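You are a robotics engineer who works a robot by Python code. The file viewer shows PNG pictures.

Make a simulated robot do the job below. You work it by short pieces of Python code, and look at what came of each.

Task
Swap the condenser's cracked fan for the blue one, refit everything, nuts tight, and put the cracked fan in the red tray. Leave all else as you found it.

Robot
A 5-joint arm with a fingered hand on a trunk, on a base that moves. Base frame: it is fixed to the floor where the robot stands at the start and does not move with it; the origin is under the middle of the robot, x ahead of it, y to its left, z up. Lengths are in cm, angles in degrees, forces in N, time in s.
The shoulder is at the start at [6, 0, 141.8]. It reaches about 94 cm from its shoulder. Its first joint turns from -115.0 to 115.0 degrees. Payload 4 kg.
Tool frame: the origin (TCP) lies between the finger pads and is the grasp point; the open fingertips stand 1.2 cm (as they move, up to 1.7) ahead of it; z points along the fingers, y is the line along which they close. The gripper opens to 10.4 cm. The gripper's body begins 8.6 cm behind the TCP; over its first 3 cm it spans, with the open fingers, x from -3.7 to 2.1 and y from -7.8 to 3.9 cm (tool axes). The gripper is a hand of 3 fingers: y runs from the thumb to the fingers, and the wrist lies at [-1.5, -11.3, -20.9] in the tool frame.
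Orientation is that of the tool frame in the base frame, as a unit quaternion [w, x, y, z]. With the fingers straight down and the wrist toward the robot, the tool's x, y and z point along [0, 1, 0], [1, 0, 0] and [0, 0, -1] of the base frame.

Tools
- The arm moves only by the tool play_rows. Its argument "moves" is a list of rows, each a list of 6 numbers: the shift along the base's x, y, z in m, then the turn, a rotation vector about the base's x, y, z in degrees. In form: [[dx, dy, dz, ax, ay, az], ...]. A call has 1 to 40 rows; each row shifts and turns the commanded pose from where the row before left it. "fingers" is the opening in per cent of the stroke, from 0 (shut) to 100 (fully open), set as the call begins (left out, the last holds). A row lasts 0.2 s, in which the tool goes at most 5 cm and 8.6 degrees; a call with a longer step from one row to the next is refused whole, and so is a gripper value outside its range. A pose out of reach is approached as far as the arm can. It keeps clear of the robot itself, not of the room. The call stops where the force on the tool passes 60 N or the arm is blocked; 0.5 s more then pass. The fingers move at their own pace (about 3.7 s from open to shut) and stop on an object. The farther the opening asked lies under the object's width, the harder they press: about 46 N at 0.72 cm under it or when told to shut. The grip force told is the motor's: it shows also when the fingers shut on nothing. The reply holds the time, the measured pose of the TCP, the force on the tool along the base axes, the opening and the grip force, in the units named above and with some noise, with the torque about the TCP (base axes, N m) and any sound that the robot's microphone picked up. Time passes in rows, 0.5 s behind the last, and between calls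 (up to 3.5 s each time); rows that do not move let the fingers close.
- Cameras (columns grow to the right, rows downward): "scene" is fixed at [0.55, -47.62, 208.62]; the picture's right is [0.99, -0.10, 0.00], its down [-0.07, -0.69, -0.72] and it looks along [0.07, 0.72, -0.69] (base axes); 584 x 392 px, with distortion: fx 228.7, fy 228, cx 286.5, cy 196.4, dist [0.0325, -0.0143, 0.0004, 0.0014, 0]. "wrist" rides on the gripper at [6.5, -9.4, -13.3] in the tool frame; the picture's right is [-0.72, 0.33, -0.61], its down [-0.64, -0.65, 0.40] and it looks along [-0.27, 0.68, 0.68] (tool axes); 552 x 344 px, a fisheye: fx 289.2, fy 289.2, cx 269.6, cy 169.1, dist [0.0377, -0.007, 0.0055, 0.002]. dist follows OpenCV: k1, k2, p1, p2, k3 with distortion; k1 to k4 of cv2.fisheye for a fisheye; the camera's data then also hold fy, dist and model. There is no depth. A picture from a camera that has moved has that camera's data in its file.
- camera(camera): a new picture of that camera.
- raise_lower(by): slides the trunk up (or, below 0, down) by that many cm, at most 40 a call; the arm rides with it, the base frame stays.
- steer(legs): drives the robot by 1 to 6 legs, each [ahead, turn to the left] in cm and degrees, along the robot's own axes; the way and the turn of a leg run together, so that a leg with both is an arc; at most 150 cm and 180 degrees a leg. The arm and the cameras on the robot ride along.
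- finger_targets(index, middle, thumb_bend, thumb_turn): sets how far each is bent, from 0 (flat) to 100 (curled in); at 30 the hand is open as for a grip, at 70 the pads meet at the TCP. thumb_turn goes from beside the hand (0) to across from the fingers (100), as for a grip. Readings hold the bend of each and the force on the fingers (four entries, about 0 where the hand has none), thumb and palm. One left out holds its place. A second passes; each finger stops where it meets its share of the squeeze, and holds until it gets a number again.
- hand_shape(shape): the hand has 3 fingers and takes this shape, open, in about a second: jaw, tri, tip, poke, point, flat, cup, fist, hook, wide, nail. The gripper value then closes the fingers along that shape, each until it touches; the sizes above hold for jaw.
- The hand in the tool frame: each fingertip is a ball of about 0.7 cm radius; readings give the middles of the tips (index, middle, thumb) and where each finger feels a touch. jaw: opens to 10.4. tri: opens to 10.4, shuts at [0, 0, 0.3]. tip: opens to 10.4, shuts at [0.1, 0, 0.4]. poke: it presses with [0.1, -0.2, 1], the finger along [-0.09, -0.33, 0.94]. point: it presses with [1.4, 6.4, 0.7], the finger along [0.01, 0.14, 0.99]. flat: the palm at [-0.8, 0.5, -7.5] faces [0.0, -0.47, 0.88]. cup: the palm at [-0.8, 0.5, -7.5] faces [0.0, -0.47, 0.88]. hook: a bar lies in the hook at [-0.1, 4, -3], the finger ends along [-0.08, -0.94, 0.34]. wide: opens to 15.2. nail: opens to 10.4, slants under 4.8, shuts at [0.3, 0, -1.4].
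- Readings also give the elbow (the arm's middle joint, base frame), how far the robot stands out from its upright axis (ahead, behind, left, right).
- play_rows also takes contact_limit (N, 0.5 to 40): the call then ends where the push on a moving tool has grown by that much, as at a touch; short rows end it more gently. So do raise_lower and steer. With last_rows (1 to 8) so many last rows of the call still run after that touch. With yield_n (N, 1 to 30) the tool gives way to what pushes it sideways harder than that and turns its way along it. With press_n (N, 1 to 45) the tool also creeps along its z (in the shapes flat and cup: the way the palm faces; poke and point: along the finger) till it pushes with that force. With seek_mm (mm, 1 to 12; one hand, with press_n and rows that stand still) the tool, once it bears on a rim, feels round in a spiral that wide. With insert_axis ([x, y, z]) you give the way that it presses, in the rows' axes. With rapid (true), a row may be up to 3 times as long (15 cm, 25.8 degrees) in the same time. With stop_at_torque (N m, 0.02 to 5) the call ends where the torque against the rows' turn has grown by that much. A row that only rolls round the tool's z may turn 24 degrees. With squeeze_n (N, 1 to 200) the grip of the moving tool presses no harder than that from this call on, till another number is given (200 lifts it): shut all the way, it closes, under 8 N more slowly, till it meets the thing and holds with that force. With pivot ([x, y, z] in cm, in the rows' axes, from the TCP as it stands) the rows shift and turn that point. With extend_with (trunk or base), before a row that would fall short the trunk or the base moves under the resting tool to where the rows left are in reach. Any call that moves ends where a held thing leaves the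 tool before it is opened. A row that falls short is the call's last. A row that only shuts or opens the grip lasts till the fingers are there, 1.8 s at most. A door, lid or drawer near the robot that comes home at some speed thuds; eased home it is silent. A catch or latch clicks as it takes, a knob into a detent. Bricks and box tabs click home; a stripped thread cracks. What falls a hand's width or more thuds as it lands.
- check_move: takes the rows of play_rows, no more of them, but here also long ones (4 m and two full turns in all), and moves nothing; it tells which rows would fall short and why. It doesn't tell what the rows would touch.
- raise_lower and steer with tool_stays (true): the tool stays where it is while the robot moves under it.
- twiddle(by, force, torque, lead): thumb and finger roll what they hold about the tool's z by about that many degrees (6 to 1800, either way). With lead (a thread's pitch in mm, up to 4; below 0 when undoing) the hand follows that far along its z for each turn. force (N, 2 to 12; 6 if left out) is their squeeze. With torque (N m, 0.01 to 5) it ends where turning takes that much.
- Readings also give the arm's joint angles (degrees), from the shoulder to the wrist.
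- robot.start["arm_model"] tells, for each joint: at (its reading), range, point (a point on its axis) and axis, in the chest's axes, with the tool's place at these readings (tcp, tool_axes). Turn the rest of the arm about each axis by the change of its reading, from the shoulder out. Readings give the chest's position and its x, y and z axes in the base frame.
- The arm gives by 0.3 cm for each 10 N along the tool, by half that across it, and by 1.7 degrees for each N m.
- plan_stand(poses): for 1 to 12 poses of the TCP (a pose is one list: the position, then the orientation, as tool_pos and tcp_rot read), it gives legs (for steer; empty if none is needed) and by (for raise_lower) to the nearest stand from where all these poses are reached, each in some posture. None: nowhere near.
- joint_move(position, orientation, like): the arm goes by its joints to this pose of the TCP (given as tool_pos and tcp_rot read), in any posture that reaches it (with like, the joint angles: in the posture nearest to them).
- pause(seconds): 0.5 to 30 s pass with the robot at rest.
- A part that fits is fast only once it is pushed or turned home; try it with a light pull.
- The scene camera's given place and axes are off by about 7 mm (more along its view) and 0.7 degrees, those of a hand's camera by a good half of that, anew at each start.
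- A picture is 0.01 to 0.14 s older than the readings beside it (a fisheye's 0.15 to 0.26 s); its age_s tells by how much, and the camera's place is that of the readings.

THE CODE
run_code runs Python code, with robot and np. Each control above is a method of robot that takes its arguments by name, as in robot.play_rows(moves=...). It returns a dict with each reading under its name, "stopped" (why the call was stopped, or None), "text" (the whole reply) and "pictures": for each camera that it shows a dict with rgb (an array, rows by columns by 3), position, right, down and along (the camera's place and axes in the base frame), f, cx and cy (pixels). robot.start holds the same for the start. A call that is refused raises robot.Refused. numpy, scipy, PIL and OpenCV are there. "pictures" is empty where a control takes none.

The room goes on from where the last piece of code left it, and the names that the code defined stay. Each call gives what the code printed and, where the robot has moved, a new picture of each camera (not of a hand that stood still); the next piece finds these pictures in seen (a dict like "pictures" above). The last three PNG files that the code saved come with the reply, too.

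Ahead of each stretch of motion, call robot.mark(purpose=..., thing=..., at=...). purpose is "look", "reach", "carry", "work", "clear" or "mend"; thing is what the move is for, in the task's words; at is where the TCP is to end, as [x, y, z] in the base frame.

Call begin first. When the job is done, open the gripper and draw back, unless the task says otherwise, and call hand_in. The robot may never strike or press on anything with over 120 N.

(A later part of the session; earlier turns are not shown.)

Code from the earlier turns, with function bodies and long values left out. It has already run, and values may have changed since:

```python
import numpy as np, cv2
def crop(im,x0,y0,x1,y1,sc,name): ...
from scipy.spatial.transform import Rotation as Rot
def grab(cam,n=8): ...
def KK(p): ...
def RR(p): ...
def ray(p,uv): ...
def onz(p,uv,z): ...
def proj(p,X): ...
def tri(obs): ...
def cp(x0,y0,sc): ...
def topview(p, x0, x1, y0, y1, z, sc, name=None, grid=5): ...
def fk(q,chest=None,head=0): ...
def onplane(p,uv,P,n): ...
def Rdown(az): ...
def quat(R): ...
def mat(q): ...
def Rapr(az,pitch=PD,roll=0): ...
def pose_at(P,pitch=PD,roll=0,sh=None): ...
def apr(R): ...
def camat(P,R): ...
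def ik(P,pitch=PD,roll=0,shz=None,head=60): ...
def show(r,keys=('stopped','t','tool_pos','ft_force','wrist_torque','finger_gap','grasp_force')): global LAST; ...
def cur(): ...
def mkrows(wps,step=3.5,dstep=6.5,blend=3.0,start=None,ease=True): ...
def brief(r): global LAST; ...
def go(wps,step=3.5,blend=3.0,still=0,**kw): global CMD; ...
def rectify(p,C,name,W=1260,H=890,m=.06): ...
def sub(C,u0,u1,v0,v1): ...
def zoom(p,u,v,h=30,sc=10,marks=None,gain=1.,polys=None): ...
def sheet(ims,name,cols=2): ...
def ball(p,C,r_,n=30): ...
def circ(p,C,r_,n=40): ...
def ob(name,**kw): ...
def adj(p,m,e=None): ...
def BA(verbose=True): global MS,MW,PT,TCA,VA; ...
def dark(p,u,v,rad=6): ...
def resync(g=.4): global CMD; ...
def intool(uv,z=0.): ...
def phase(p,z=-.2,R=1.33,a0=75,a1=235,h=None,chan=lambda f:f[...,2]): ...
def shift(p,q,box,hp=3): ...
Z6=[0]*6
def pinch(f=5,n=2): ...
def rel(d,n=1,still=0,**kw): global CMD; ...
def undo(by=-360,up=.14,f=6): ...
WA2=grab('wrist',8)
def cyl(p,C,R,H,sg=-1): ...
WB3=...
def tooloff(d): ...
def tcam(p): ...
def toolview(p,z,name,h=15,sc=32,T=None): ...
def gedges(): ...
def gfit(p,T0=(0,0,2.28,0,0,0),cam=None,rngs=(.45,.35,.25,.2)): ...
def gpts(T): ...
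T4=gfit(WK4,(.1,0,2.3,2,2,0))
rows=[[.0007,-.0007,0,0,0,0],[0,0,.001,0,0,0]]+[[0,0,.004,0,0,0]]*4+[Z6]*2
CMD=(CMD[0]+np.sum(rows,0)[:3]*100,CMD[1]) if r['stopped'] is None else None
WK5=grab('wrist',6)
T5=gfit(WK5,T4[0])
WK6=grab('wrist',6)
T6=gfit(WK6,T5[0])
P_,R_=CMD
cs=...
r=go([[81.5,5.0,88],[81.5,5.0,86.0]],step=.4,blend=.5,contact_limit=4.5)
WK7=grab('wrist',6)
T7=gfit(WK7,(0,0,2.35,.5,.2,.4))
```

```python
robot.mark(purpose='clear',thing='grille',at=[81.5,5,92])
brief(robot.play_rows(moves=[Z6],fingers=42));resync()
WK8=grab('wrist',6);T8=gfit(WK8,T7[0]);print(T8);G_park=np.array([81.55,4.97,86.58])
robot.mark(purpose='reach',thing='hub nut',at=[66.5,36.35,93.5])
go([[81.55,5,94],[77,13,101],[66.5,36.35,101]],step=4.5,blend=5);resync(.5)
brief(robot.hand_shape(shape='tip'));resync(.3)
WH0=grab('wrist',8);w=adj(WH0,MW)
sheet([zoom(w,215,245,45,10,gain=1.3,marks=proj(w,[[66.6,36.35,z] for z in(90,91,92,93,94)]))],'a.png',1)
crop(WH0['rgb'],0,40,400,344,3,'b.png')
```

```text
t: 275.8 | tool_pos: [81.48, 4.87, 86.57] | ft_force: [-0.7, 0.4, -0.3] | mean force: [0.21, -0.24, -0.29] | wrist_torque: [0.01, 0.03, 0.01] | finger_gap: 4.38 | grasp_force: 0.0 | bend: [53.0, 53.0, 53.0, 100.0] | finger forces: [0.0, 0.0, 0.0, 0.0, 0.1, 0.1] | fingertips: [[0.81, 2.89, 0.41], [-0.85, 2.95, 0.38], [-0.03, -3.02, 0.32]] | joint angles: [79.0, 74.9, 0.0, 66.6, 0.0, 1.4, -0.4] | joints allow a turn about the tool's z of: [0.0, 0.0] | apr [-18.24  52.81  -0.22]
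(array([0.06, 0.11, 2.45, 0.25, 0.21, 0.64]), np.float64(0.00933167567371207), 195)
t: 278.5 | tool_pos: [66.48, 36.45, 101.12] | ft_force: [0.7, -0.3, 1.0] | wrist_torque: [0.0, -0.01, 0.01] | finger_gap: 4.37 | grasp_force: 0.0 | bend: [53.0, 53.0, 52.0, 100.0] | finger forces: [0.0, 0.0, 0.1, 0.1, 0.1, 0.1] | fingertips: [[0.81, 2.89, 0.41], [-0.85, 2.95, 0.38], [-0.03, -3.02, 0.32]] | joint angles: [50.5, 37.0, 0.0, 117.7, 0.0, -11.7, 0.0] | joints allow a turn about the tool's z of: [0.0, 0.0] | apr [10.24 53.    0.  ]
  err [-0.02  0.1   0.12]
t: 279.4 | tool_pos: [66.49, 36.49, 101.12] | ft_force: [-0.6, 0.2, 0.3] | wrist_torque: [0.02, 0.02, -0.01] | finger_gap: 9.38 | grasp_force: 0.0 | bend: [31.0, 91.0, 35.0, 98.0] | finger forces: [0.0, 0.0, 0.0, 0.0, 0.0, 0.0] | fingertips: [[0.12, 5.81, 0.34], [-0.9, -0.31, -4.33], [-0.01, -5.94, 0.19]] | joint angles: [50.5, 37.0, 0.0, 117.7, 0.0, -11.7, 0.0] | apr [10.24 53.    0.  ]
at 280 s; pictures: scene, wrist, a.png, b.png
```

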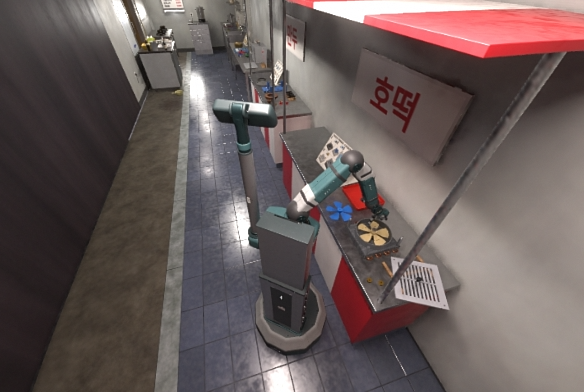

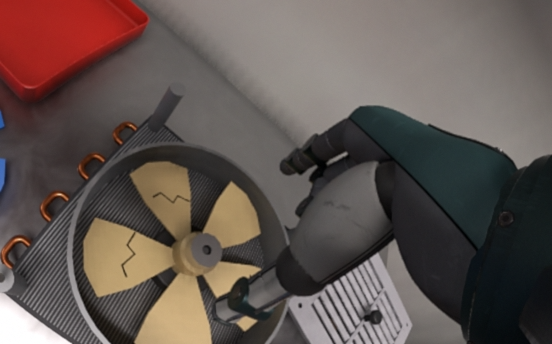

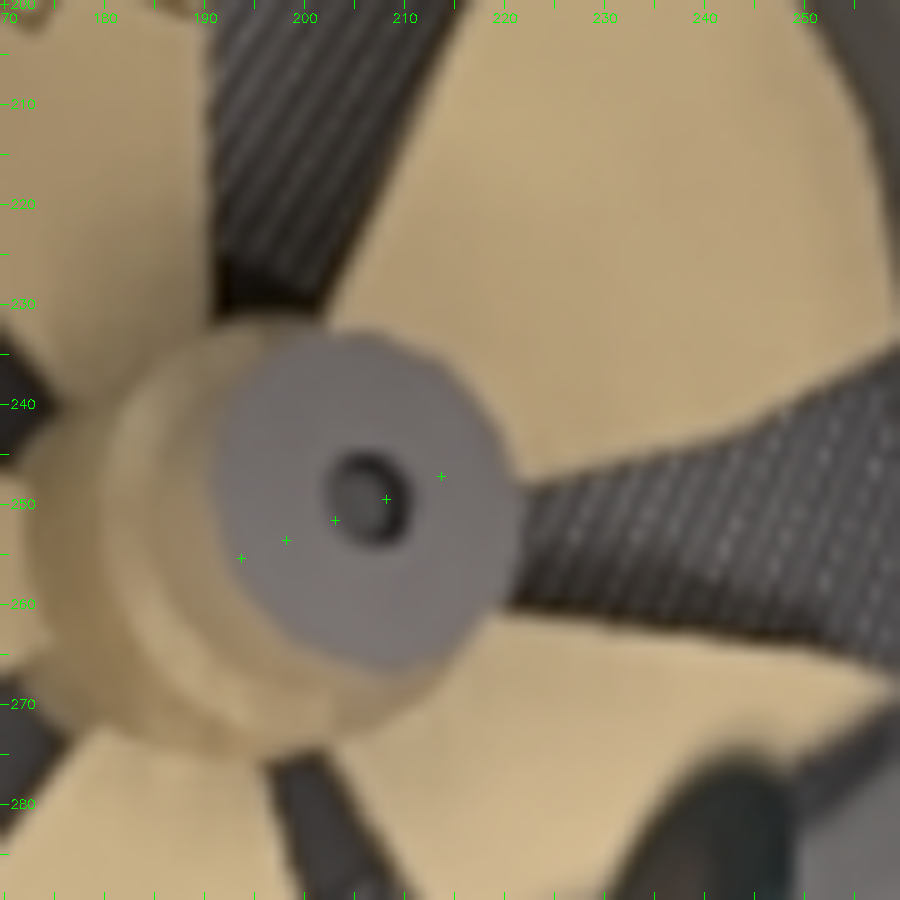

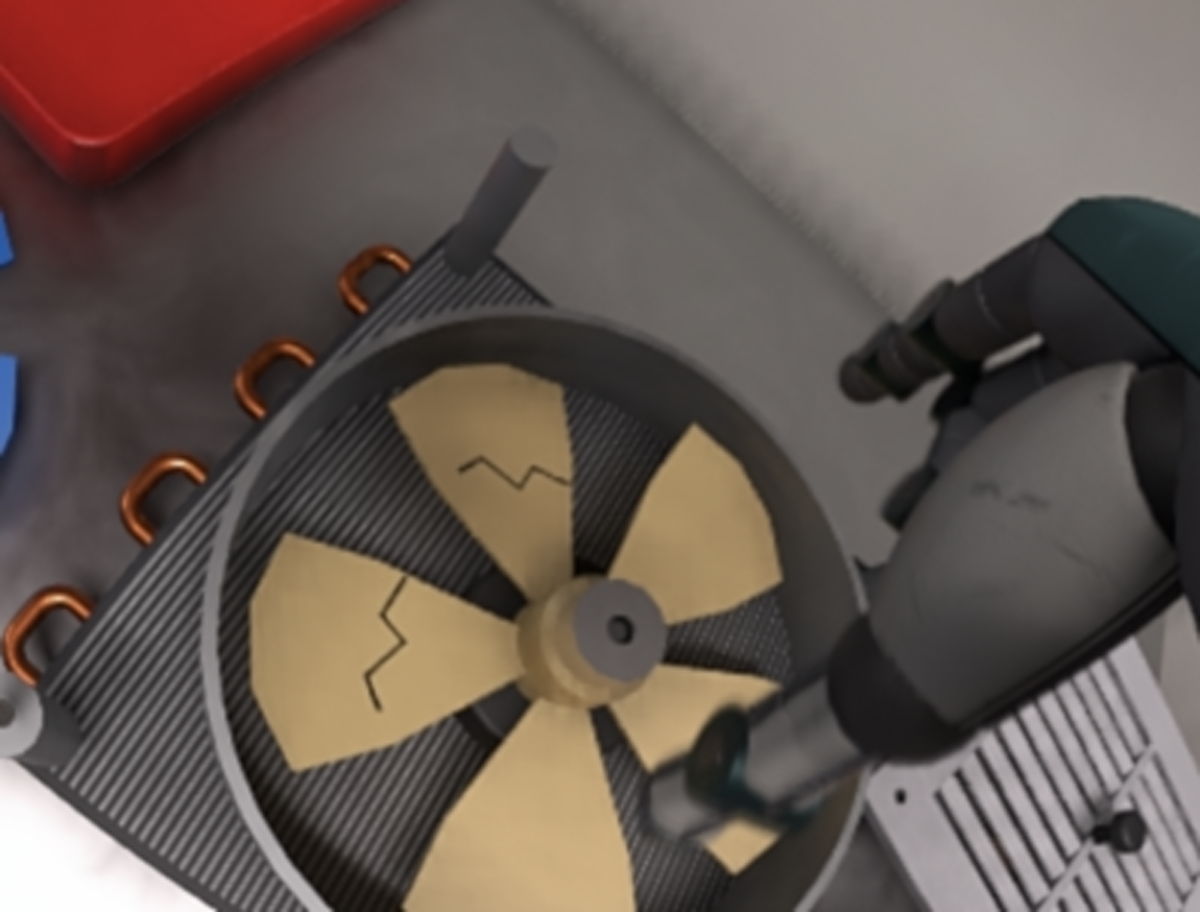

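```python
go([[66.45,36.37,95.3]],step=.9,fingers=45);resync(.3)
WH1=grab('wrist',8);w1=adj(WH1,MW);w0=adj(WH0,MW)
C=onz(w0,(206.4,249.6),92.8);print(C)
sheet([zoom(w0,200,250,32,9,gain=1.2,polys=cyl(w0,C,1.5,1.2)+[circ(w0,C-[0,0,1.2],1.85)]),zoom(w1,235,235,32,9,gain=1.2,polys=cyl(w1,C,1.5,1.2)+[circ(w1,C-[0,0,1.2],1.85)],marks=proj(w1,C))],'a.png',2)
```

```text
t: 283.7 | tool_pos: [66.39, 36.4, 95.36] | ft_force: [-0.8, -0.7, 0.7] | wrist_torque: [-0.03, -0.01, 0.01] | finger_gap: 4.44 | grasp_force: 0.1 | bend: [52.0, 93.0, 54.0, 100.0] | finger forces: [0.1, 0.0, 0.0, 0.1, 0.0, 0.1] | fingertips: [[-0.03, 3.0, 0.36], [-0.9, -0.35, -4.69], [-0.1, -3.1, 0.28]] | joint angles: [50.5, 45.9, 0.0, 115.6, 0.0, -18.4, 0.0] | joints allow a turn about the tool's z of: [0.0, 0.0] | apr [10.24 53.    0.  ]
  err [-0.06  0.03  0.06]
[66.57 36.41 92.8 ]
at 284 s; pictures: scene, wrist, a.png
```

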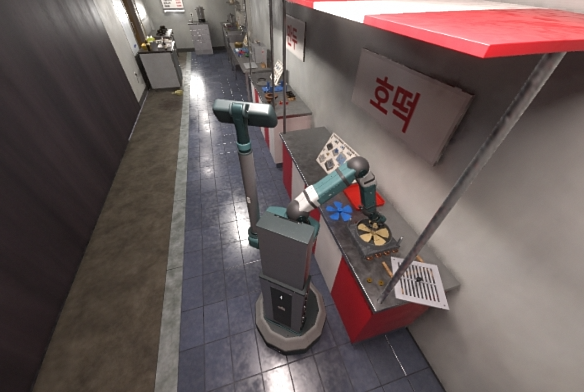

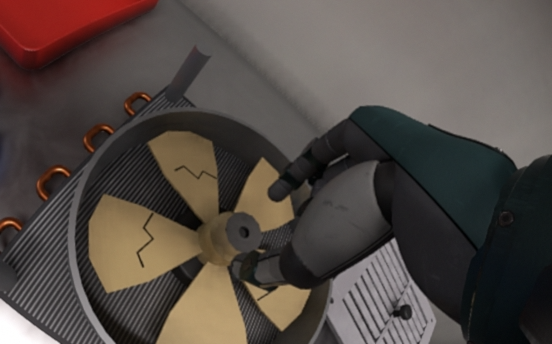

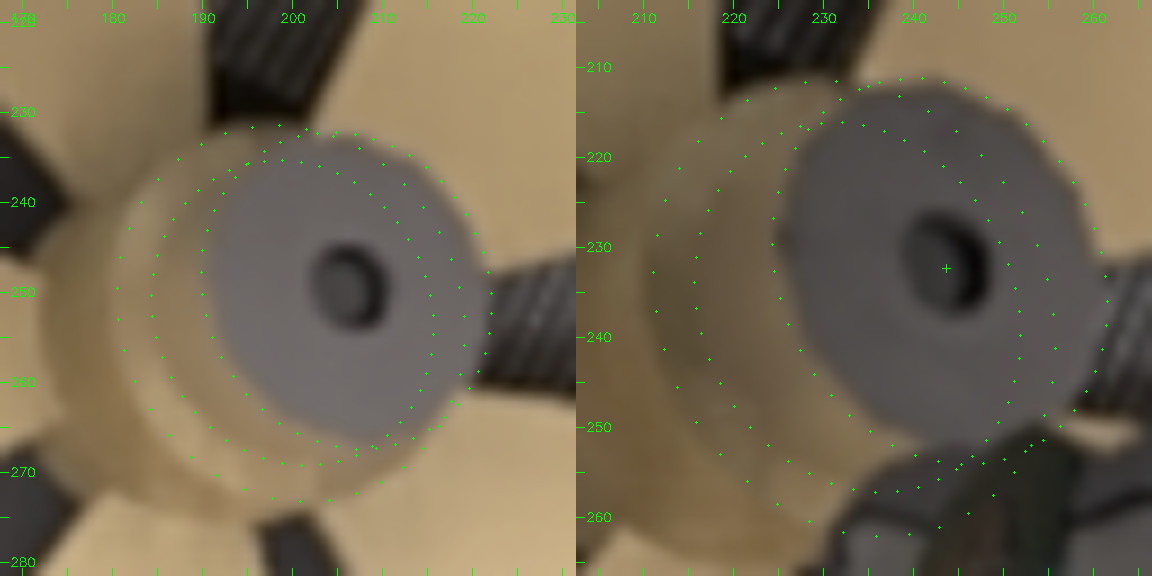

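```python
go([[66.42,36.38,94.2],[66.42,36.38,92.85]],step=.7,blend=.4,fingers=38);resync(.3)
WH2=grab('wrist',6)
robot.mark(purpose='work',thing='hub nut',at=[66.42,36.38,93.3])
r=robot.twiddle(by=-140,force=8);brief(r)
WH3=grab('wrist',6)
BX=[(130,80,170,115),(150,200,180,260),(256,213,275,232)]
print([shift(WH2,WH3,bx) for bx in BX])
sheet([zoom(p,258,226,40,7,gain=1.4) for p in(WH2,WH3)],'a.png',2)
```

```text
t: 285.0 | tool_pos: [66.44, 36.42, 92.64] | ft_force: [-0.1, 0.2, 0.0] | wrist_torque: [0.03, -0.06, 0.04] | finger_gap: 3.99 | grasp_force: 0.2 | bend: [54.0, 93.0, 55.0, 100.0] | finger forces: [0.1, 0.0, 0.0, 0.0, 0.0, 0.0] | fingertips: [[0.08, 2.72, 0.4], [-0.9, -0.35, -4.69], [0.02, -2.72, 0.32]] | joint angles: [50.5, 49.9, 0.0, 114.0, 0.0, -20.9, 0.0] | joints allow a turn about the tool's z of: [0.0, 0.0] | apr [10.14 53.08 -0.12]
  err [ 0.02  0.04 -0.21]
t: 300.4 | tool_pos: [66.44, 36.43, 92.69] | ft_force: [0.0, -0.6, -0.5] | mean force: [0.39, -0.38, 0.03] | wrist_torque: [-0.02, 0.02, -0.01] | finger_gap: 3.69 | grasp_force: 0.0 | bend: [56.0, 95.0, 55.0, 100.0] | finger forces: [0.0, 0.0, 0.0, 0.1, 0.0, 0.0] | fingertips: [[-0.05, 2.42, 0.41], [-0.86, -0.34, -5.03], [0.11, -2.49, 0.2]] | joint angles: [50.5, 49.9, 0.0, 114.0, 0.0, -20.8, 0.0] | fingers rolled: -141.0 | strokes: 6 | apr [10.24 53.    0.  ]
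[array([ 0.25, -0.6 ]), array([ 0.51, -0.2 ]), array([ 1.87, -0.36])]
at 300 s; pictures: scene, wrist, a.png
```

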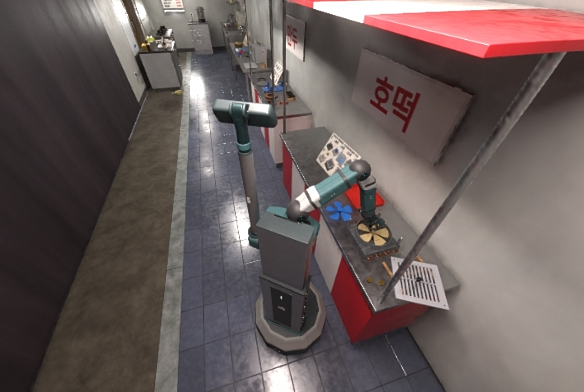

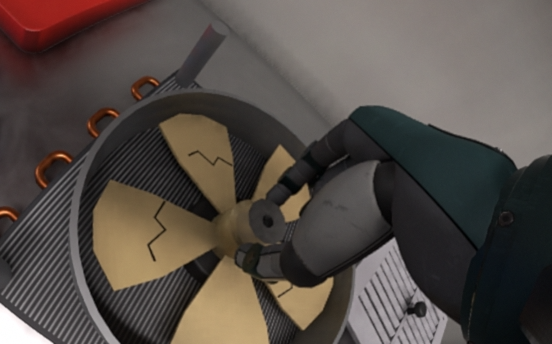

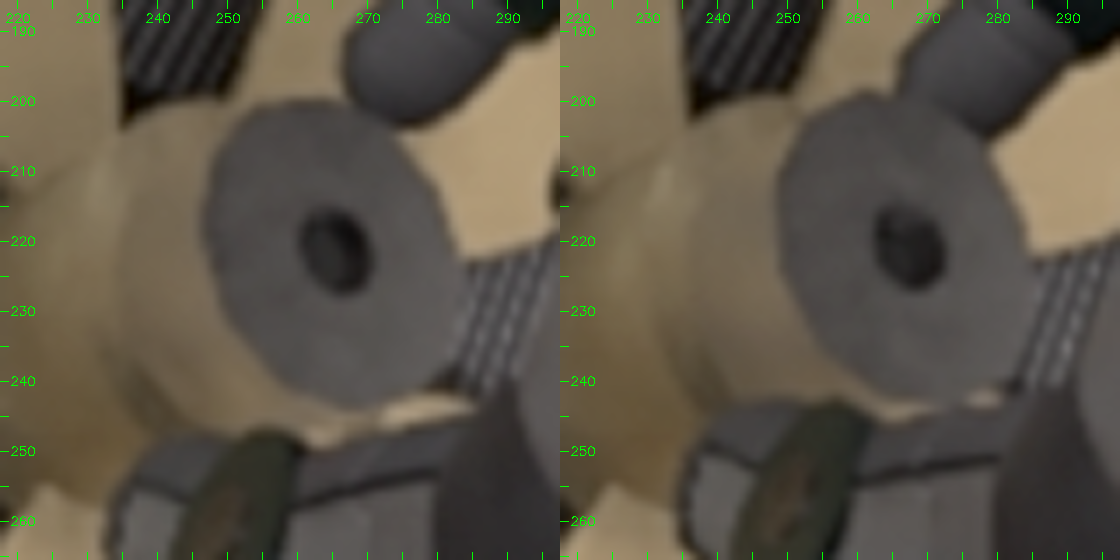

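```python
def undo(by=-360,up=.14,f=6,ref=None):
    Wa=grab('wrist',3)
    r=robot.twiddle(by=by,force=f);brief(r)
    Wb=grab('wrist',3);print(np.round(dark(Wb,266,221,8),2),[shift(Wa,Wb,bx) for bx in BX])
    if ref is not None: print('  from ref',[shift(ref,Wb,bx) for bx in BX])
    sheet([zoom(p,258,226,40,7,gain=1.4) for p in(Wa,Wb)],'a.png',2)
    if up and r['stopped'] is None:
        pinch();r=rel([0,0,up],1,3)
    return r
rel([0,0,.2])
r=undo(-360,0,ref=WH2)
r=undo(-360,0,ref=WH2)
```

```text
t: 300.9 | tool_pos: [66.33, 36.43, 92.95] | ft_force: [-0.5, 0.3, 1.3] | wrist_torque: [0.0, 0.01, 0.0] | finger_gap: 3.76 | grasp_force: 0.0 | bend: [56.0, 93.0, 55.0, 100.0] | finger forces: [0.1, 0.0, 0.0, 0.0, 0.0, 0.0] | fingertips: [[-0.05, 2.42, 0.41], [-0.88, -0.4, -4.64], [0.0, -2.51, 0.28]] | joint angles: [50.5, 49.5, 0.0, 114.1, 0.0, -20.7, 0.0] | joints allow a turn about the tool's z of: [0.0, 0.0] | apr [10.24 53.    0.  ]
t: 327.4 | tool_pos: [66.37, 36.42, 92.93] | ft_force: [0.7, 1.1, -0.3] | mean force: [0.58, 0.06, 0.09] | wrist_torque: [-0.02, -0.03, -0.01] | finger_gap: 3.36 | grasp_force: 0.0 | bend: [57.0, 94.0, 56.0, 100.0] | finger forces: [0.0, 0.1, 0.1, 0.1, 0.0, 0.1] | fingertips: [[0.07, 2.24, 0.45], [-0.8, -0.28, -4.89], [-0.08, -2.35, 0.28]] | joint angles: [50.5, 49.6, 0.0, 114.1, 0.0, -20.6, 0.0] | fingers rolled: -359.0 | strokes: 12 | apr [10.24 53.    0.  ]
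[266.77 221.05] [array([-0.48,  0.41]), array([-0.67,  0.32]), array([ 0.55, -0.55])]
  from ref [array([-0.61,  0.75]), array([-0.76,  0.91]), array([ 1.19, -0.37])]
t: 353.9 | tool_pos: [66.37, 36.43, 92.93] | ft_force: [0.8, 0.4, -0.3] | mean force: [0.7, 0.0, 0.12] | wrist_torque: [-0.03, 0.03, 0.02] | finger_gap: 3.22 | grasp_force: 0.0 | bend: [56.0, 95.0, 56.0, 100.0] | finger forces: [0.0, 0.0, 0.1, 0.1, 0.0, 0.0] | fingertips: [[-0.02, 2.35, 0.46], [-0.76, -0.35, -4.99], [-0.03, -2.38, 0.24]] | joint angles: [50.5, 49.6, 0.0, 114.1, 0.0, -20.6, 0.0] | fingers rolled: -360.0 | strokes: 12 | apr [10.24 53.    0.  ]
[268.27 220.64] [array([0.03, 0.11]), array([0.03, 0.16]), array([ 1.5 , -0.38])]
  from ref [array([-0.59,  0.85]), array([-0.73,  1.08]), array([ 2.73, -0.83])]
at 354 s; pictures: scene, wrist, a.png
```

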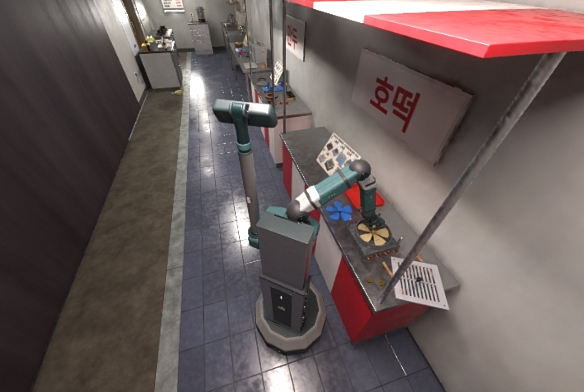

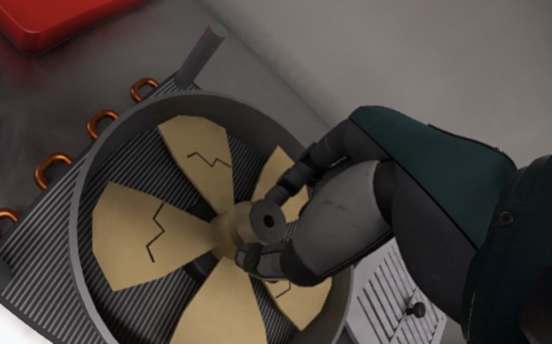

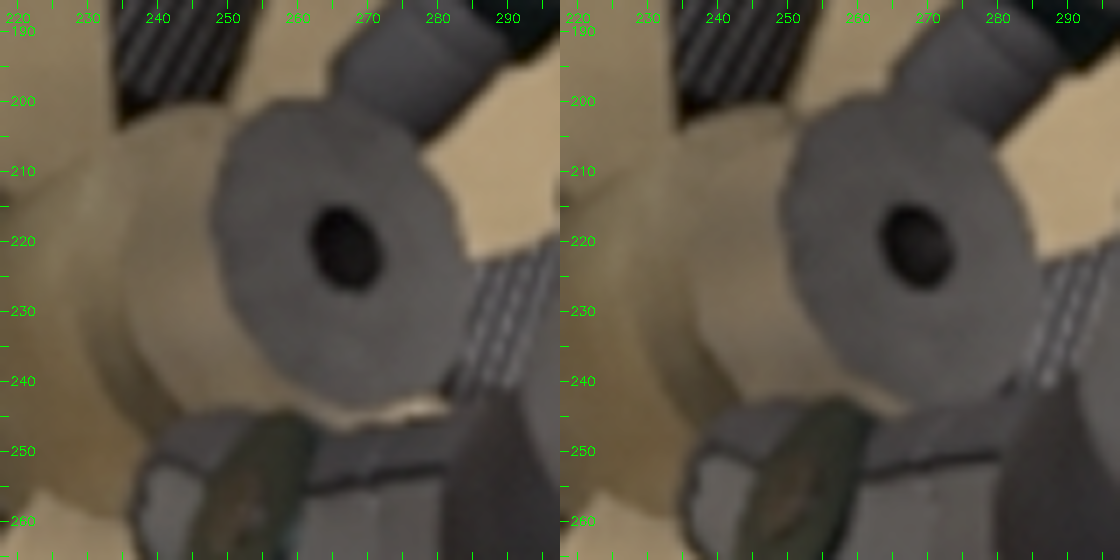

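```python
rel([0,0,.22])
r=undo(-330,.15,ref=WH2)
```

```text
t: 354.4 | tool_pos: [66.45, 36.33, 93.21] | ft_force: [-0.5, -0.1, 0.1] | wrist_torque: [-0.01, -0.01, 0.0] | finger_gap: 3.29 | grasp_force: 0.1 | bend: [56.0, 93.0, 56.0, 100.0] | finger forces: [0.1, 0.0, 0.1, 0.0, 0.0, 0.1] | fingertips: [[-0.02, 2.35, 0.46], [-0.83, -0.36, -4.78], [-0.03, -2.38, 0.24]] | joint angles: [50.5, 49.3, 0.0, 114.2, 0.0, -20.4, 0.0] | joints allow a turn about the tool's z of: [0.0, 0.0] | apr [10.24 53.    0.  ]
t: 377.2 | tool_pos: [66.42, 36.33, 93.24] | ft_force: [0.5, -0.5, -0.1] | mean force: [1.54, -0.14, 0.03] | wrist_torque: [-0.02, -0.02, 0.0] | finger_gap: 2.87 | grasp_force: 0.0 | bend: [56.0, 95.0, 58.0, 100.0] | finger forces: [0.0, 0.0, 0.0, 0.1, 0.0, 0.1] | fingertips: [[0.1, 2.37, 0.59], [-0.85, -0.33, -5.06], [-0.1, -2.55, 0.34]] | joint angles: [50.5, 49.2, 0.0, 114.3, 0.0, -20.4, 0.0] | fingers rolled: -328.0 | strokes: 10 | apr [10.24 53.    0.  ]
[267.33 220.6 ] [array([-0.2 ,  0.62]), array([-0.36, -0.07]), array([ 0.09, -0.3 ])]
  from ref [array([-1.1 ,  2.01]), array([-1.61,  1.44]), array([ 1.8, -0.7])]
t: 378.5 | tool_pos: [66.46, 36.33, 93.26] | ft_force: [1.9, 0.4, 0.9] | mean force: [0.77, 0.17, 0.25] | wrist_torque: [0.0, 0.0, 0.03] | finger_gap: 2.49 | grasp_force: 3.0 | bend: [59.0, 97.0, 60.0, 100.0] | finger forces: [4.0, 0.0, 0.1, 0.0, 2.4, 0.0] | fingertips: [[0.02, 2.03, 0.36], [-0.88, -0.4, -5.33], [0.0, -2.14, 0.34]] | touch: [[-0.01, 1.48, 0.43], -, [0.2, -1.53, 0.33]] | joint angles: [50.5, 49.2, 0.0, 114.2, 0.0, -20.4, -0.1] | joints allow a turn about the tool's z of: [0.0, 0.0] | apr [10.24 53.    0.  ]
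t: 379.8 | tool_pos: [66.51, 36.41, 93.27] | ft_force: [0.4, -1.0, -2.9] | mean force: [0.62, -0.12, -2.23] | wrist_torque: [0.01, 0.0, -0.01] | finger_gap: 2.49 | grasp_force: 5.0 | bend: [60.0, 98.0, 60.0, 100.0] | finger forces: [5.0, 0.0, 0.0, 0.1, 4.2, 0.0] | fingertips: [[0.02, 2.03, 0.36], [-0.94, -0.37, -5.5], [0.0, -2.14, 0.34]] | touch: [[0.04, 1.51, 0.35], -, [0.15, -1.58, 0.32]] | joint angles: [50.5, 49.1, 0.0, 114.2, 0.0, -20.2, -0.1] | joints allow a turn about the tool's z of: [0.0, 0.0] | apr [10.14 53.08 -0.12]
at 380 s; pictures: scene, wrist, a.png
```

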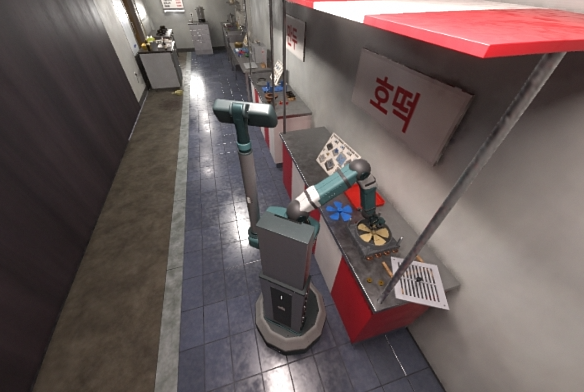

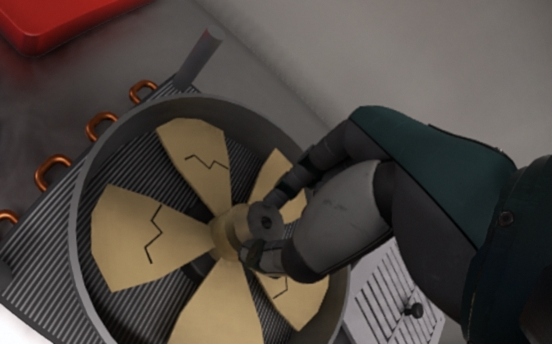

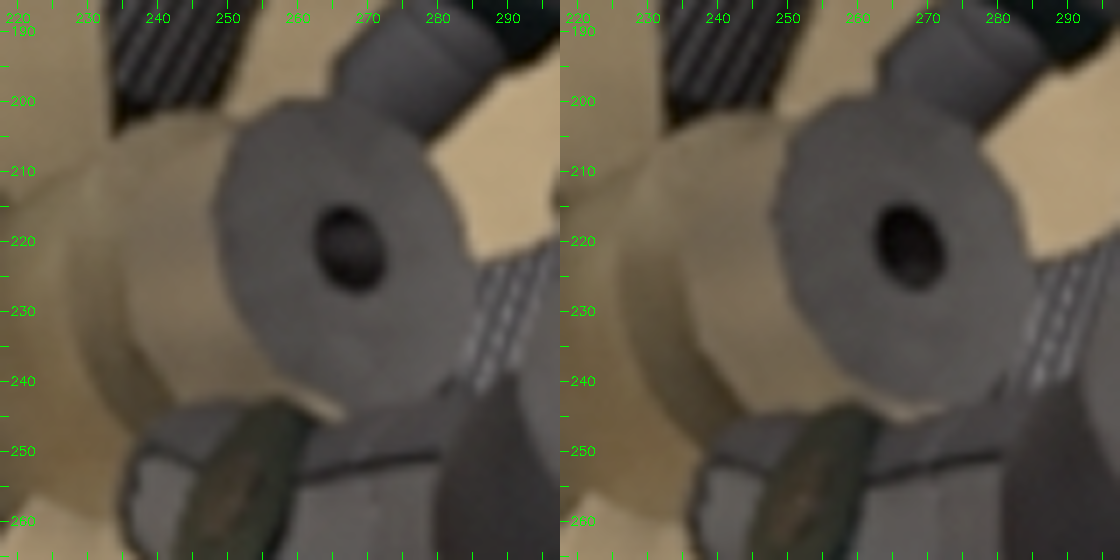

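```python
r=undo(-240,.15,ref=WH2)
```

```text
t: 394.5 | tool_pos: [66.34, 36.31, 93.29] | ft_force: [-0.7, 0.1, -0.8] | wrist_torque: [0.0, -0.02, -0.03] | finger_gap: 3.21 | grasp_force: 0.1 | bend: [56.0, 93.0, 58.0, 100.0] | finger forces: [0.0, 0.0, 0.0, 0.0, 0.1, 0.0] | fingertips: [[0.15, 2.36, 0.48], [-0.81, -0.27, -4.76], [-0.13, -2.46, 0.26]] | joint angles: [50.5, 48.9, 0.0, 114.3, 0.0, -20.2, 0.0] | fingers rolled: -238.0 | strokes: 7 | apr [10.24 53.    0.  ]
[265.04 222.26] [array([-0.26,  0.41]), array([-0.31, -0.04]), array([-0.82, -0.05])]
  from ref [array([-2.07,  3.49]), array([-3.  ,  2.74]), array([-0.29,  0.96])]
t: 395.8 | tool_pos: [66.36, 36.33, 93.27] | ft_force: [0.4, 0.1, 0.8] | mean force: [0.46, 0.26, -0.1] | wrist_torque: [-0.01, 0.0, -0.01] | finger_gap: 2.32 | grasp_force: 4.4 | bend: [61.0, 96.0, 61.0, 100.0] | finger forces: [5.3, 0.1, 0.1, 0.0, 4.7, 0.1] | fingertips: [[0.01, 1.77, 0.4], [-0.87, -0.34, -5.38], [-0.04, -2.04, 0.34]] | touch: [[0.0, 1.45, 0.46], -, [-0.05, -1.46, 0.34]] | joint angles: [50.5, 48.9, 0.0, 114.3, 0.0, -20.2, 0.0] | joints allow a turn about the tool's z of: [0.0, 0.0] | apr [10.24 53.    0.  ]
t: 396.7 | tool_pos: [66.54, 36.35, 93.54] | ft_force: [0.6, -0.3, 0.3] | mean force: [1.19, 0.54, -0.5] | wrist_torque: [0.0, -0.01, 0.02] | finger_gap: 2.24 | grasp_force: 4.7 | bend: [60.0, 100.0, 61.0, 100.0] | finger forces: [5.3, 0.0, 0.0, 0.1, 4.7, 0.0] | fingertips: [[-0.02, 1.92, 0.39], [-0.82, -0.29, -5.69], [-0.04, -2.04, 0.34]] | touch: [[0.07, 1.35, 0.34], -, [-0.08, -1.44, 0.36]] | joint angles: [50.5, 48.7, 0.0, 114.4, 0.0, -20.1, 0.0] | joints allow a turn about the tool's z of: [0.0, 0.0] | apr [10.24 53.    0.  ]
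at 397 s; pictures: scene, wrist, a.png
```

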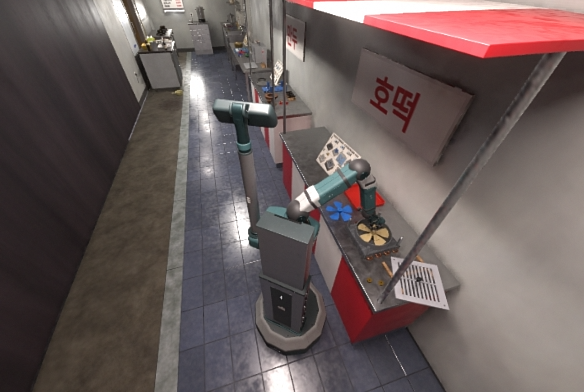

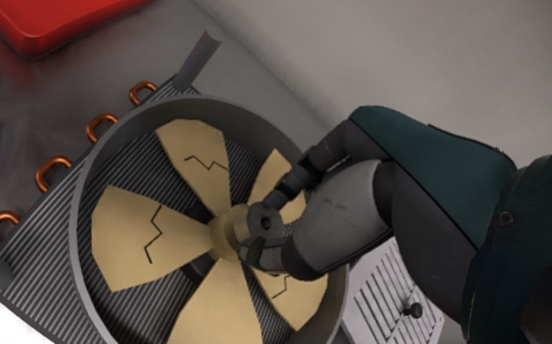

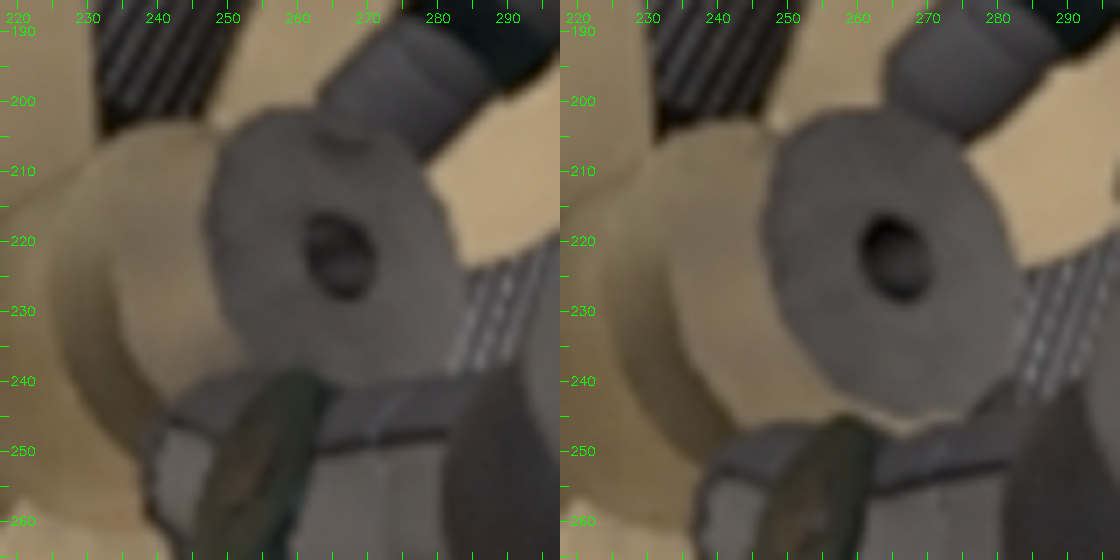

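```python
H_rest=np.array([66.42,36.36,93.3])
robot.mark(purpose='carry',thing='hub nut',at=[55.5,13.5,83.4])
r=rel([0.04,0,1.7],4,0,contact_limit=2.5)
WH4=grab('wrist',8);print(dark(WH4,265,222,8))
if r['stopped'] is None:
    resync(.4)
    go([[66.3,36,100],[56,15,100],[55.5,13.5,94],[55.5,13.5,84.1]],step=4.5,blend=4)
    resync(.3)
    r=rel([0,0,-1.1],4,0,contact_limit=1.5)
    WH5=grab('wrist',4)
    sheet([zoom(WH4,250,226,45,6,gain=1.4),zoom(WH5,250,226,45,6,gain=1.4)],'a.png',2)
```

```text
t: 397.9 | tool_pos: [66.47, 36.39, 95.13] | ft_force: [-0.5, 0.0, -0.9] | wrist_torque: [0.03, 0.01, 0.0] | finger_gap: 2.24 | grasp_force: 5.1 | bend: [60.0, 100.0, 61.0, 100.0] | finger forces: [4.9, 0.1, 0.0, 0.1, 4.9, 0.0] | fingertips: [[-0.02, 1.92, 0.39], [-0.82, -0.29, -5.69], [-0.04, -2.04, 0.34]] | touch: [[0.09, 1.36, 0.32], -, [-0.15, -1.37, 0.33]] | joint angles: [50.6, 46.1, 0.0, 115.4, 0.0, -18.5, -0.1] | joints allow a turn about the tool's z of: [0.0, 0.0] | apr [10.24 53.    0.  ]
(np.float64(264.2699252801993), np.float64(221.70680261519306))
t: 400.6 | tool_pos: [55.54, 13.36, 84.02] | ft_force: [-0.4, 1.2, -0.7] | wrist_torque: [0.0, 0.03, 0.02] | finger_gap: 2.23 | grasp_force: 5.1 | bend: [60.0, 100.0, 61.0, 100.0] | finger forces: [4.8, 0.1, 0.1, 0.0, 4.8, 0.0] | fingertips: [[-0.04, 1.83, 0.38], [-0.82, -0.29, -5.69], [-0.04, -2.04, 0.34]] | touch: [[0.02, 1.4, 0.43], -, [-0.11, -1.43, 0.35]] | joint angles: [79.1, 61.3, 0.0, 124.7, 0.0, -43.0, -0.2] | joints allow a turn about the tool's z of: [0.0, 0.0] | apr [-18.35  53.06  -0.15]
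  err [ 0.04 -0.14 -0.08]
t: 402.1 | tool_pos: [55.46, 13.6, 83.4] | ft_force: [0.0, -0.1, -1.0] | wrist_torque: [0.02, 0.02, -0.02] | finger_gap: 2.25 | grasp_force: 5.1 | bend: [61.0, 100.0, 61.0, 100.0] | finger forces: [5.1, 0.1, 0.0, 0.0, 5.0, 0.0] | fingertips: [[-0.04, 1.83, 0.38], [-0.82, -0.29, -5.69], [-0.09, -1.97, 0.31]] | touch: [[-0.01, 1.26, 0.35], -, [-0.15, -1.5, 0.28]] | joint angles: [79.0, 62.7, 0.0, 123.9, 0.0, -43.5, -0.1] | joints allow a turn about the tool's z of: [0.0, 0.0] | stopped in row 4: the force on the tool changed by as much as was asked; the commanded pose now lies on the row's line, as far along as the tool got | apr [-18.35  53.06  -0.15]
at 402 s; pictures: scene, wrist, a.png
```

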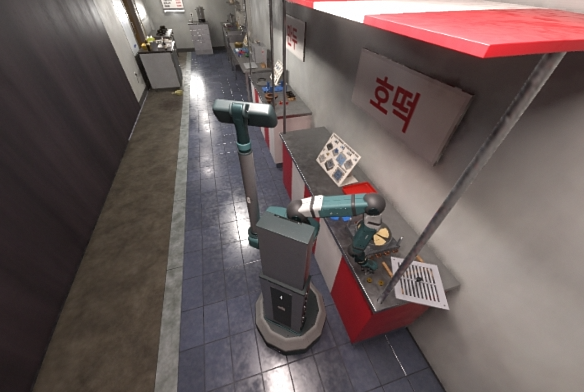

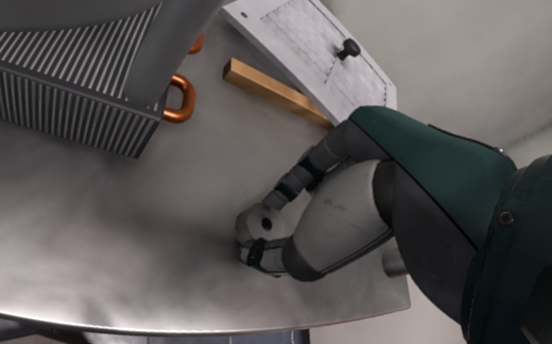

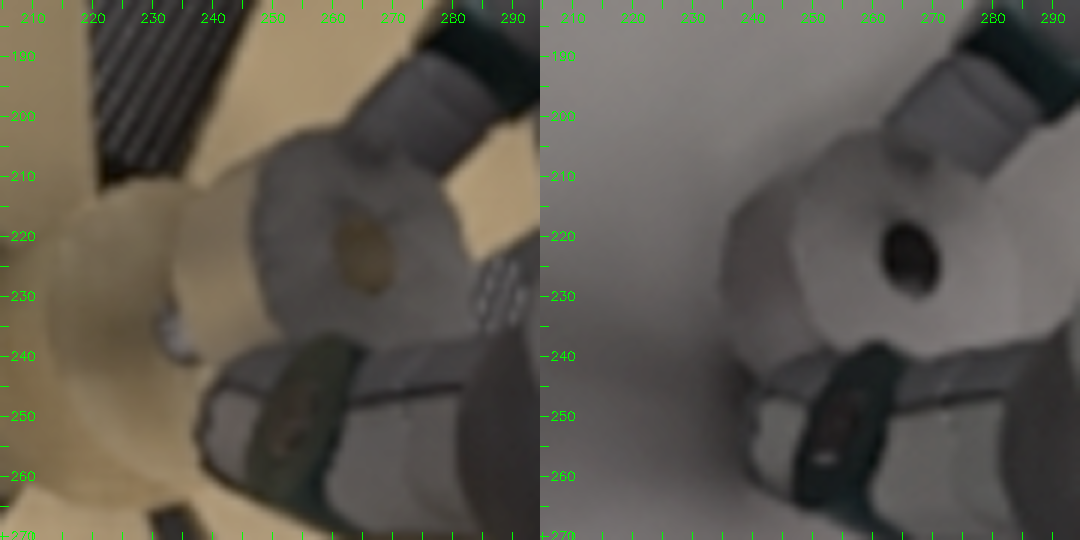

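```python
robot.mark(purpose='clear',thing='hub nut',at=[55.5,13.5,88])
brief(robot.play_rows(moves=[Z6],fingers=40));NH_park=np.array([55.49,13.53,83.38]);CMD=(NH_park.copy(),cur()[1]);resync(.3)
WH6=grab('wrist',4);print(dark(WH6,265,222,8))
robot.mark(purpose='reach',thing='cracked fan',at=[66.35,36.36,91.3])
go([[55.5,13.5,94],[57,17,100],[66.4,36.36,99.5]],step=4.5,blend=4);resync(.4)
brief(robot.hand_shape(shape='tri'));resync(.3)
WF0=grab('wrist',8)
go([[66.4,36.36,93.8]],step=1,fingers=52);resync(.3)
WF1=grab('wrist',8);w0=adj(WF0,MW);w1=adj(WF1,MW)
C=np.array([66.57,36.41,91.5])
sheet([zoom(w0,205,250,32,9,gain=1.2,polys=[circ(w0,C,1.87)],marks=proj(w0,[C,C+[0,0,1]])),zoom(w1,245,230,32,9,gain=1.2,polys=[circ(w1,C,1.87)],marks=proj(w1,[C,C+[0,0,1]]))],'a.png',2)
```

```text
t: 403.3 | tool_pos: [55.47, 13.6, 83.4] | ft_force: [-0.2, 0.4, -0.6] | mean force: [0.08, -0.22, 0.1] | wrist_torque: [0.01, -0.03, 0.0] | finger_gap: 4.05 | grasp_force: 0.0 | bend: [53.0, 94.0, 54.0, 100.0] | finger forces: [0.0, 0.1, 0.0, 0.1, 0.0, 0.0] | fingertips: [[-0.09, 2.8, 0.43], [-0.89, -0.45, -4.78], [-0.02, -2.93, 0.32]] | joint angles: [79.0, 62.7, 0.0, 123.9, 0.0, -43.6, -0.1] | joints allow a turn about the tool's z of: [0.0, 0.0] | apr [-18.35  53.06  -0.15]
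(np.float64(266.1158989598811), np.float64(222.77396795658635))
t: 405.7 | tool_pos: [66.4, 36.25, 99.44] | ft_force: [-0.3, 0.3, -0.5] | wrist_torque: [0.01, 0.02, -0.01] | finger_gap: 4.09 | grasp_force: 0.1 | bend: [53.0, 93.0, 54.0, 100.0] | finger forces: [0.0, 0.1, 0.0, 0.0, 0.0, 0.1] | fingertips: [[-0.09, 2.8, 0.43], [-0.83, -0.41, -4.74], [-0.02, -2.93, 0.32]] | joint angles: [50.7, 39.5, 0.0, 117.5, 0.0, -14.1, 0.2] | joints allow a turn about the tool's z of: [0.0, 0.0] | apr [10.09 52.91  0.12]
  err [ 0.   -0.11 -0.06]
t: 406.6 | tool_pos: [66.41, 36.49, 99.44] | ft_force: [0.6, 0.4, -0.4] | wrist_torque: [-0.02, 0.0, 0.03] | finger_gap: 9.34 | grasp_force: 0.1 | bend: [32.0, 34.0, 35.0, 98.0] | finger forces: [0.0, 0.0, 0.0, 0.1, 0.1, 0.0] | fingertips: [[0.76, 5.55, 0.35], [-0.84, 5.29, 0.43], [-0.04, -5.9, 0.16]] | joint angles: [50.6, 39.5, 0.0, 117.6, 0.0, -14.3, 0.3] | apr [10.28 52.73  0.37]
t: 408.6 | tool_pos: [66.34, 36.35, 93.74] | ft_force: [0.4, -0.7, 1.0] | wrist_torque: [0.02, 0.0, 0.01] | finger_gap: 5.44 | grasp_force: 0.0 | bend: [49.0, 49.0, 50.0, 100.0] | finger forces: [0.0, 0.0, 0.1, 0.0, 0.0, 0.1] | fingertips: [[0.77, 3.34, 0.43], [-0.86, 3.4, 0.44], [-0.02, -3.54, 0.36]] | joint angles: [50.6, 48.3, 0.0, 114.8, 0.0, -20.3, 0.3] | joints allow a turn about the tool's z of: [0.0, 0.0] | apr [10.12 52.73  0.37]
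  err [-0.06 -0.01 -0.06]
at 409 s; pictures: scene, wrist, a.png
```

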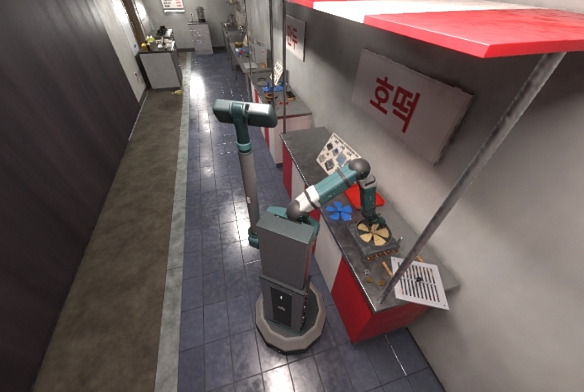

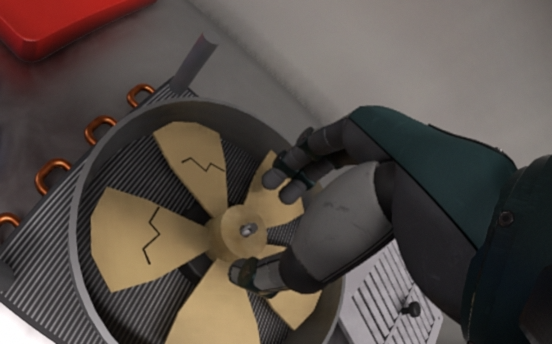

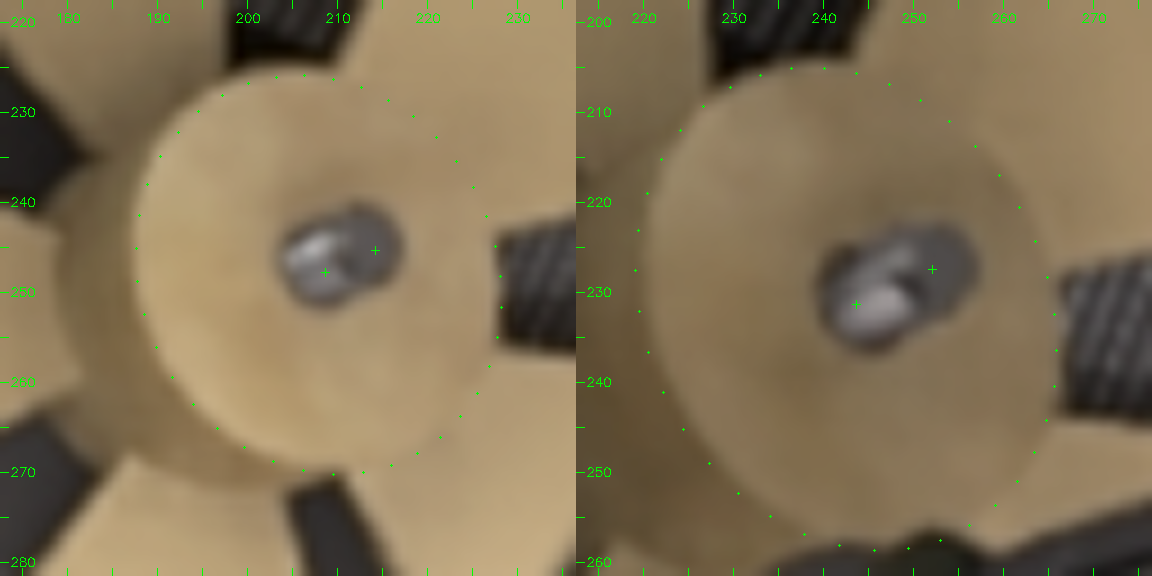

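```python
k1=intool((244,230.3),2.27);print(k1)
tgt=CMD[0]+tooloff([k1[0],k1[1]-.2,0]);tgt[2]=91.3;print(tgt)
go([[tgt[0],tgt[1],92.8],list(tgt)],step=.7,blend=.4,fingers=45);resync(.3)
WF2=grab('wrist',6)
r=robot.play_rows(moves=[Z6]*4,fingers=0,squeeze_n=10);brief(r);resync(.3)
WF3=grab('wrist',8);WF3['cmd']=CMD
print([shift(WF2,WF3,bx) for bx in [(130,70,170,105),(150,200,180,260),(256,208,285,232)]])
sheet([zoom(p,262,222,40,7,gain=1.3,polys=[circ(TCA,[0,.2,-.2],1.85)],marks=proj(TCA,[[0,.2,-.2]])) for p in(WF2,WF3)],'a.png',2)
```

```text
[0.11 0.09 2.27]
[66.25 36.44 91.3 ]
t: 409.9 | tool_pos: [66.11, 36.44, 91.27] | ft_force: [-0.1, -0.5, -0.2] | wrist_torque: [0.02, 0.03, -0.01] | finger_gap: 4.71 | grasp_force: 0.1 | bend: [52.0, 52.0, 52.0, 100.0] | finger forces: [0.0, 0.0, 0.0, 0.0, 0.0, 0.0] | fingertips: [[0.79, 2.97, 0.37], [-0.9, 2.99, 0.41], [-0.02, -3.1, 0.32]] | joint angles: [50.5, 52.2, 0.0, 113.4, 0.0, -22.7, 0.4] | joints allow a turn about the tool's z of: [0.0, 0.0] | apr [10.51 52.88  0.66]
  err [-0.14 -0.   -0.03]
t: 411.7 | tool_pos: [66.22, 36.52, 91.3] | ft_force: [1.9, -0.2, -0.1] | mean force: [0.94, 0.06, 0.2] | wrist_torque: [-0.01, -0.01, -0.02] | finger_gap: 3.12 | grasp_force: 10.4 | bend: [58.0, 59.0, 57.0, 100.0] | finger forces: [4.8, 4.9, 0.0, 0.1, 7.3, 0.0] | fingertips: [[0.82, 2.13, 0.45], [-0.97, 2.17, 0.4], [-0.02, -2.29, 0.14]] | touch: [[0.71, 1.66, 0.4], [-0.63, 1.78, 0.54], [-0.06, -1.75, 0.17]] | joint angles: [50.4, 52.2, 0.0, 113.4, 0.0, -22.8, 0.4] | joints allow a turn about the tool's z of: [0.0, 0.0] | apr [10.4  52.81  0.51]
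[array([ 0.54, -1.16]), array([0.62, 0.75]), array([ 2.19, -0.51])]
at 412 s; pictures: scene, wrist, a.png
```

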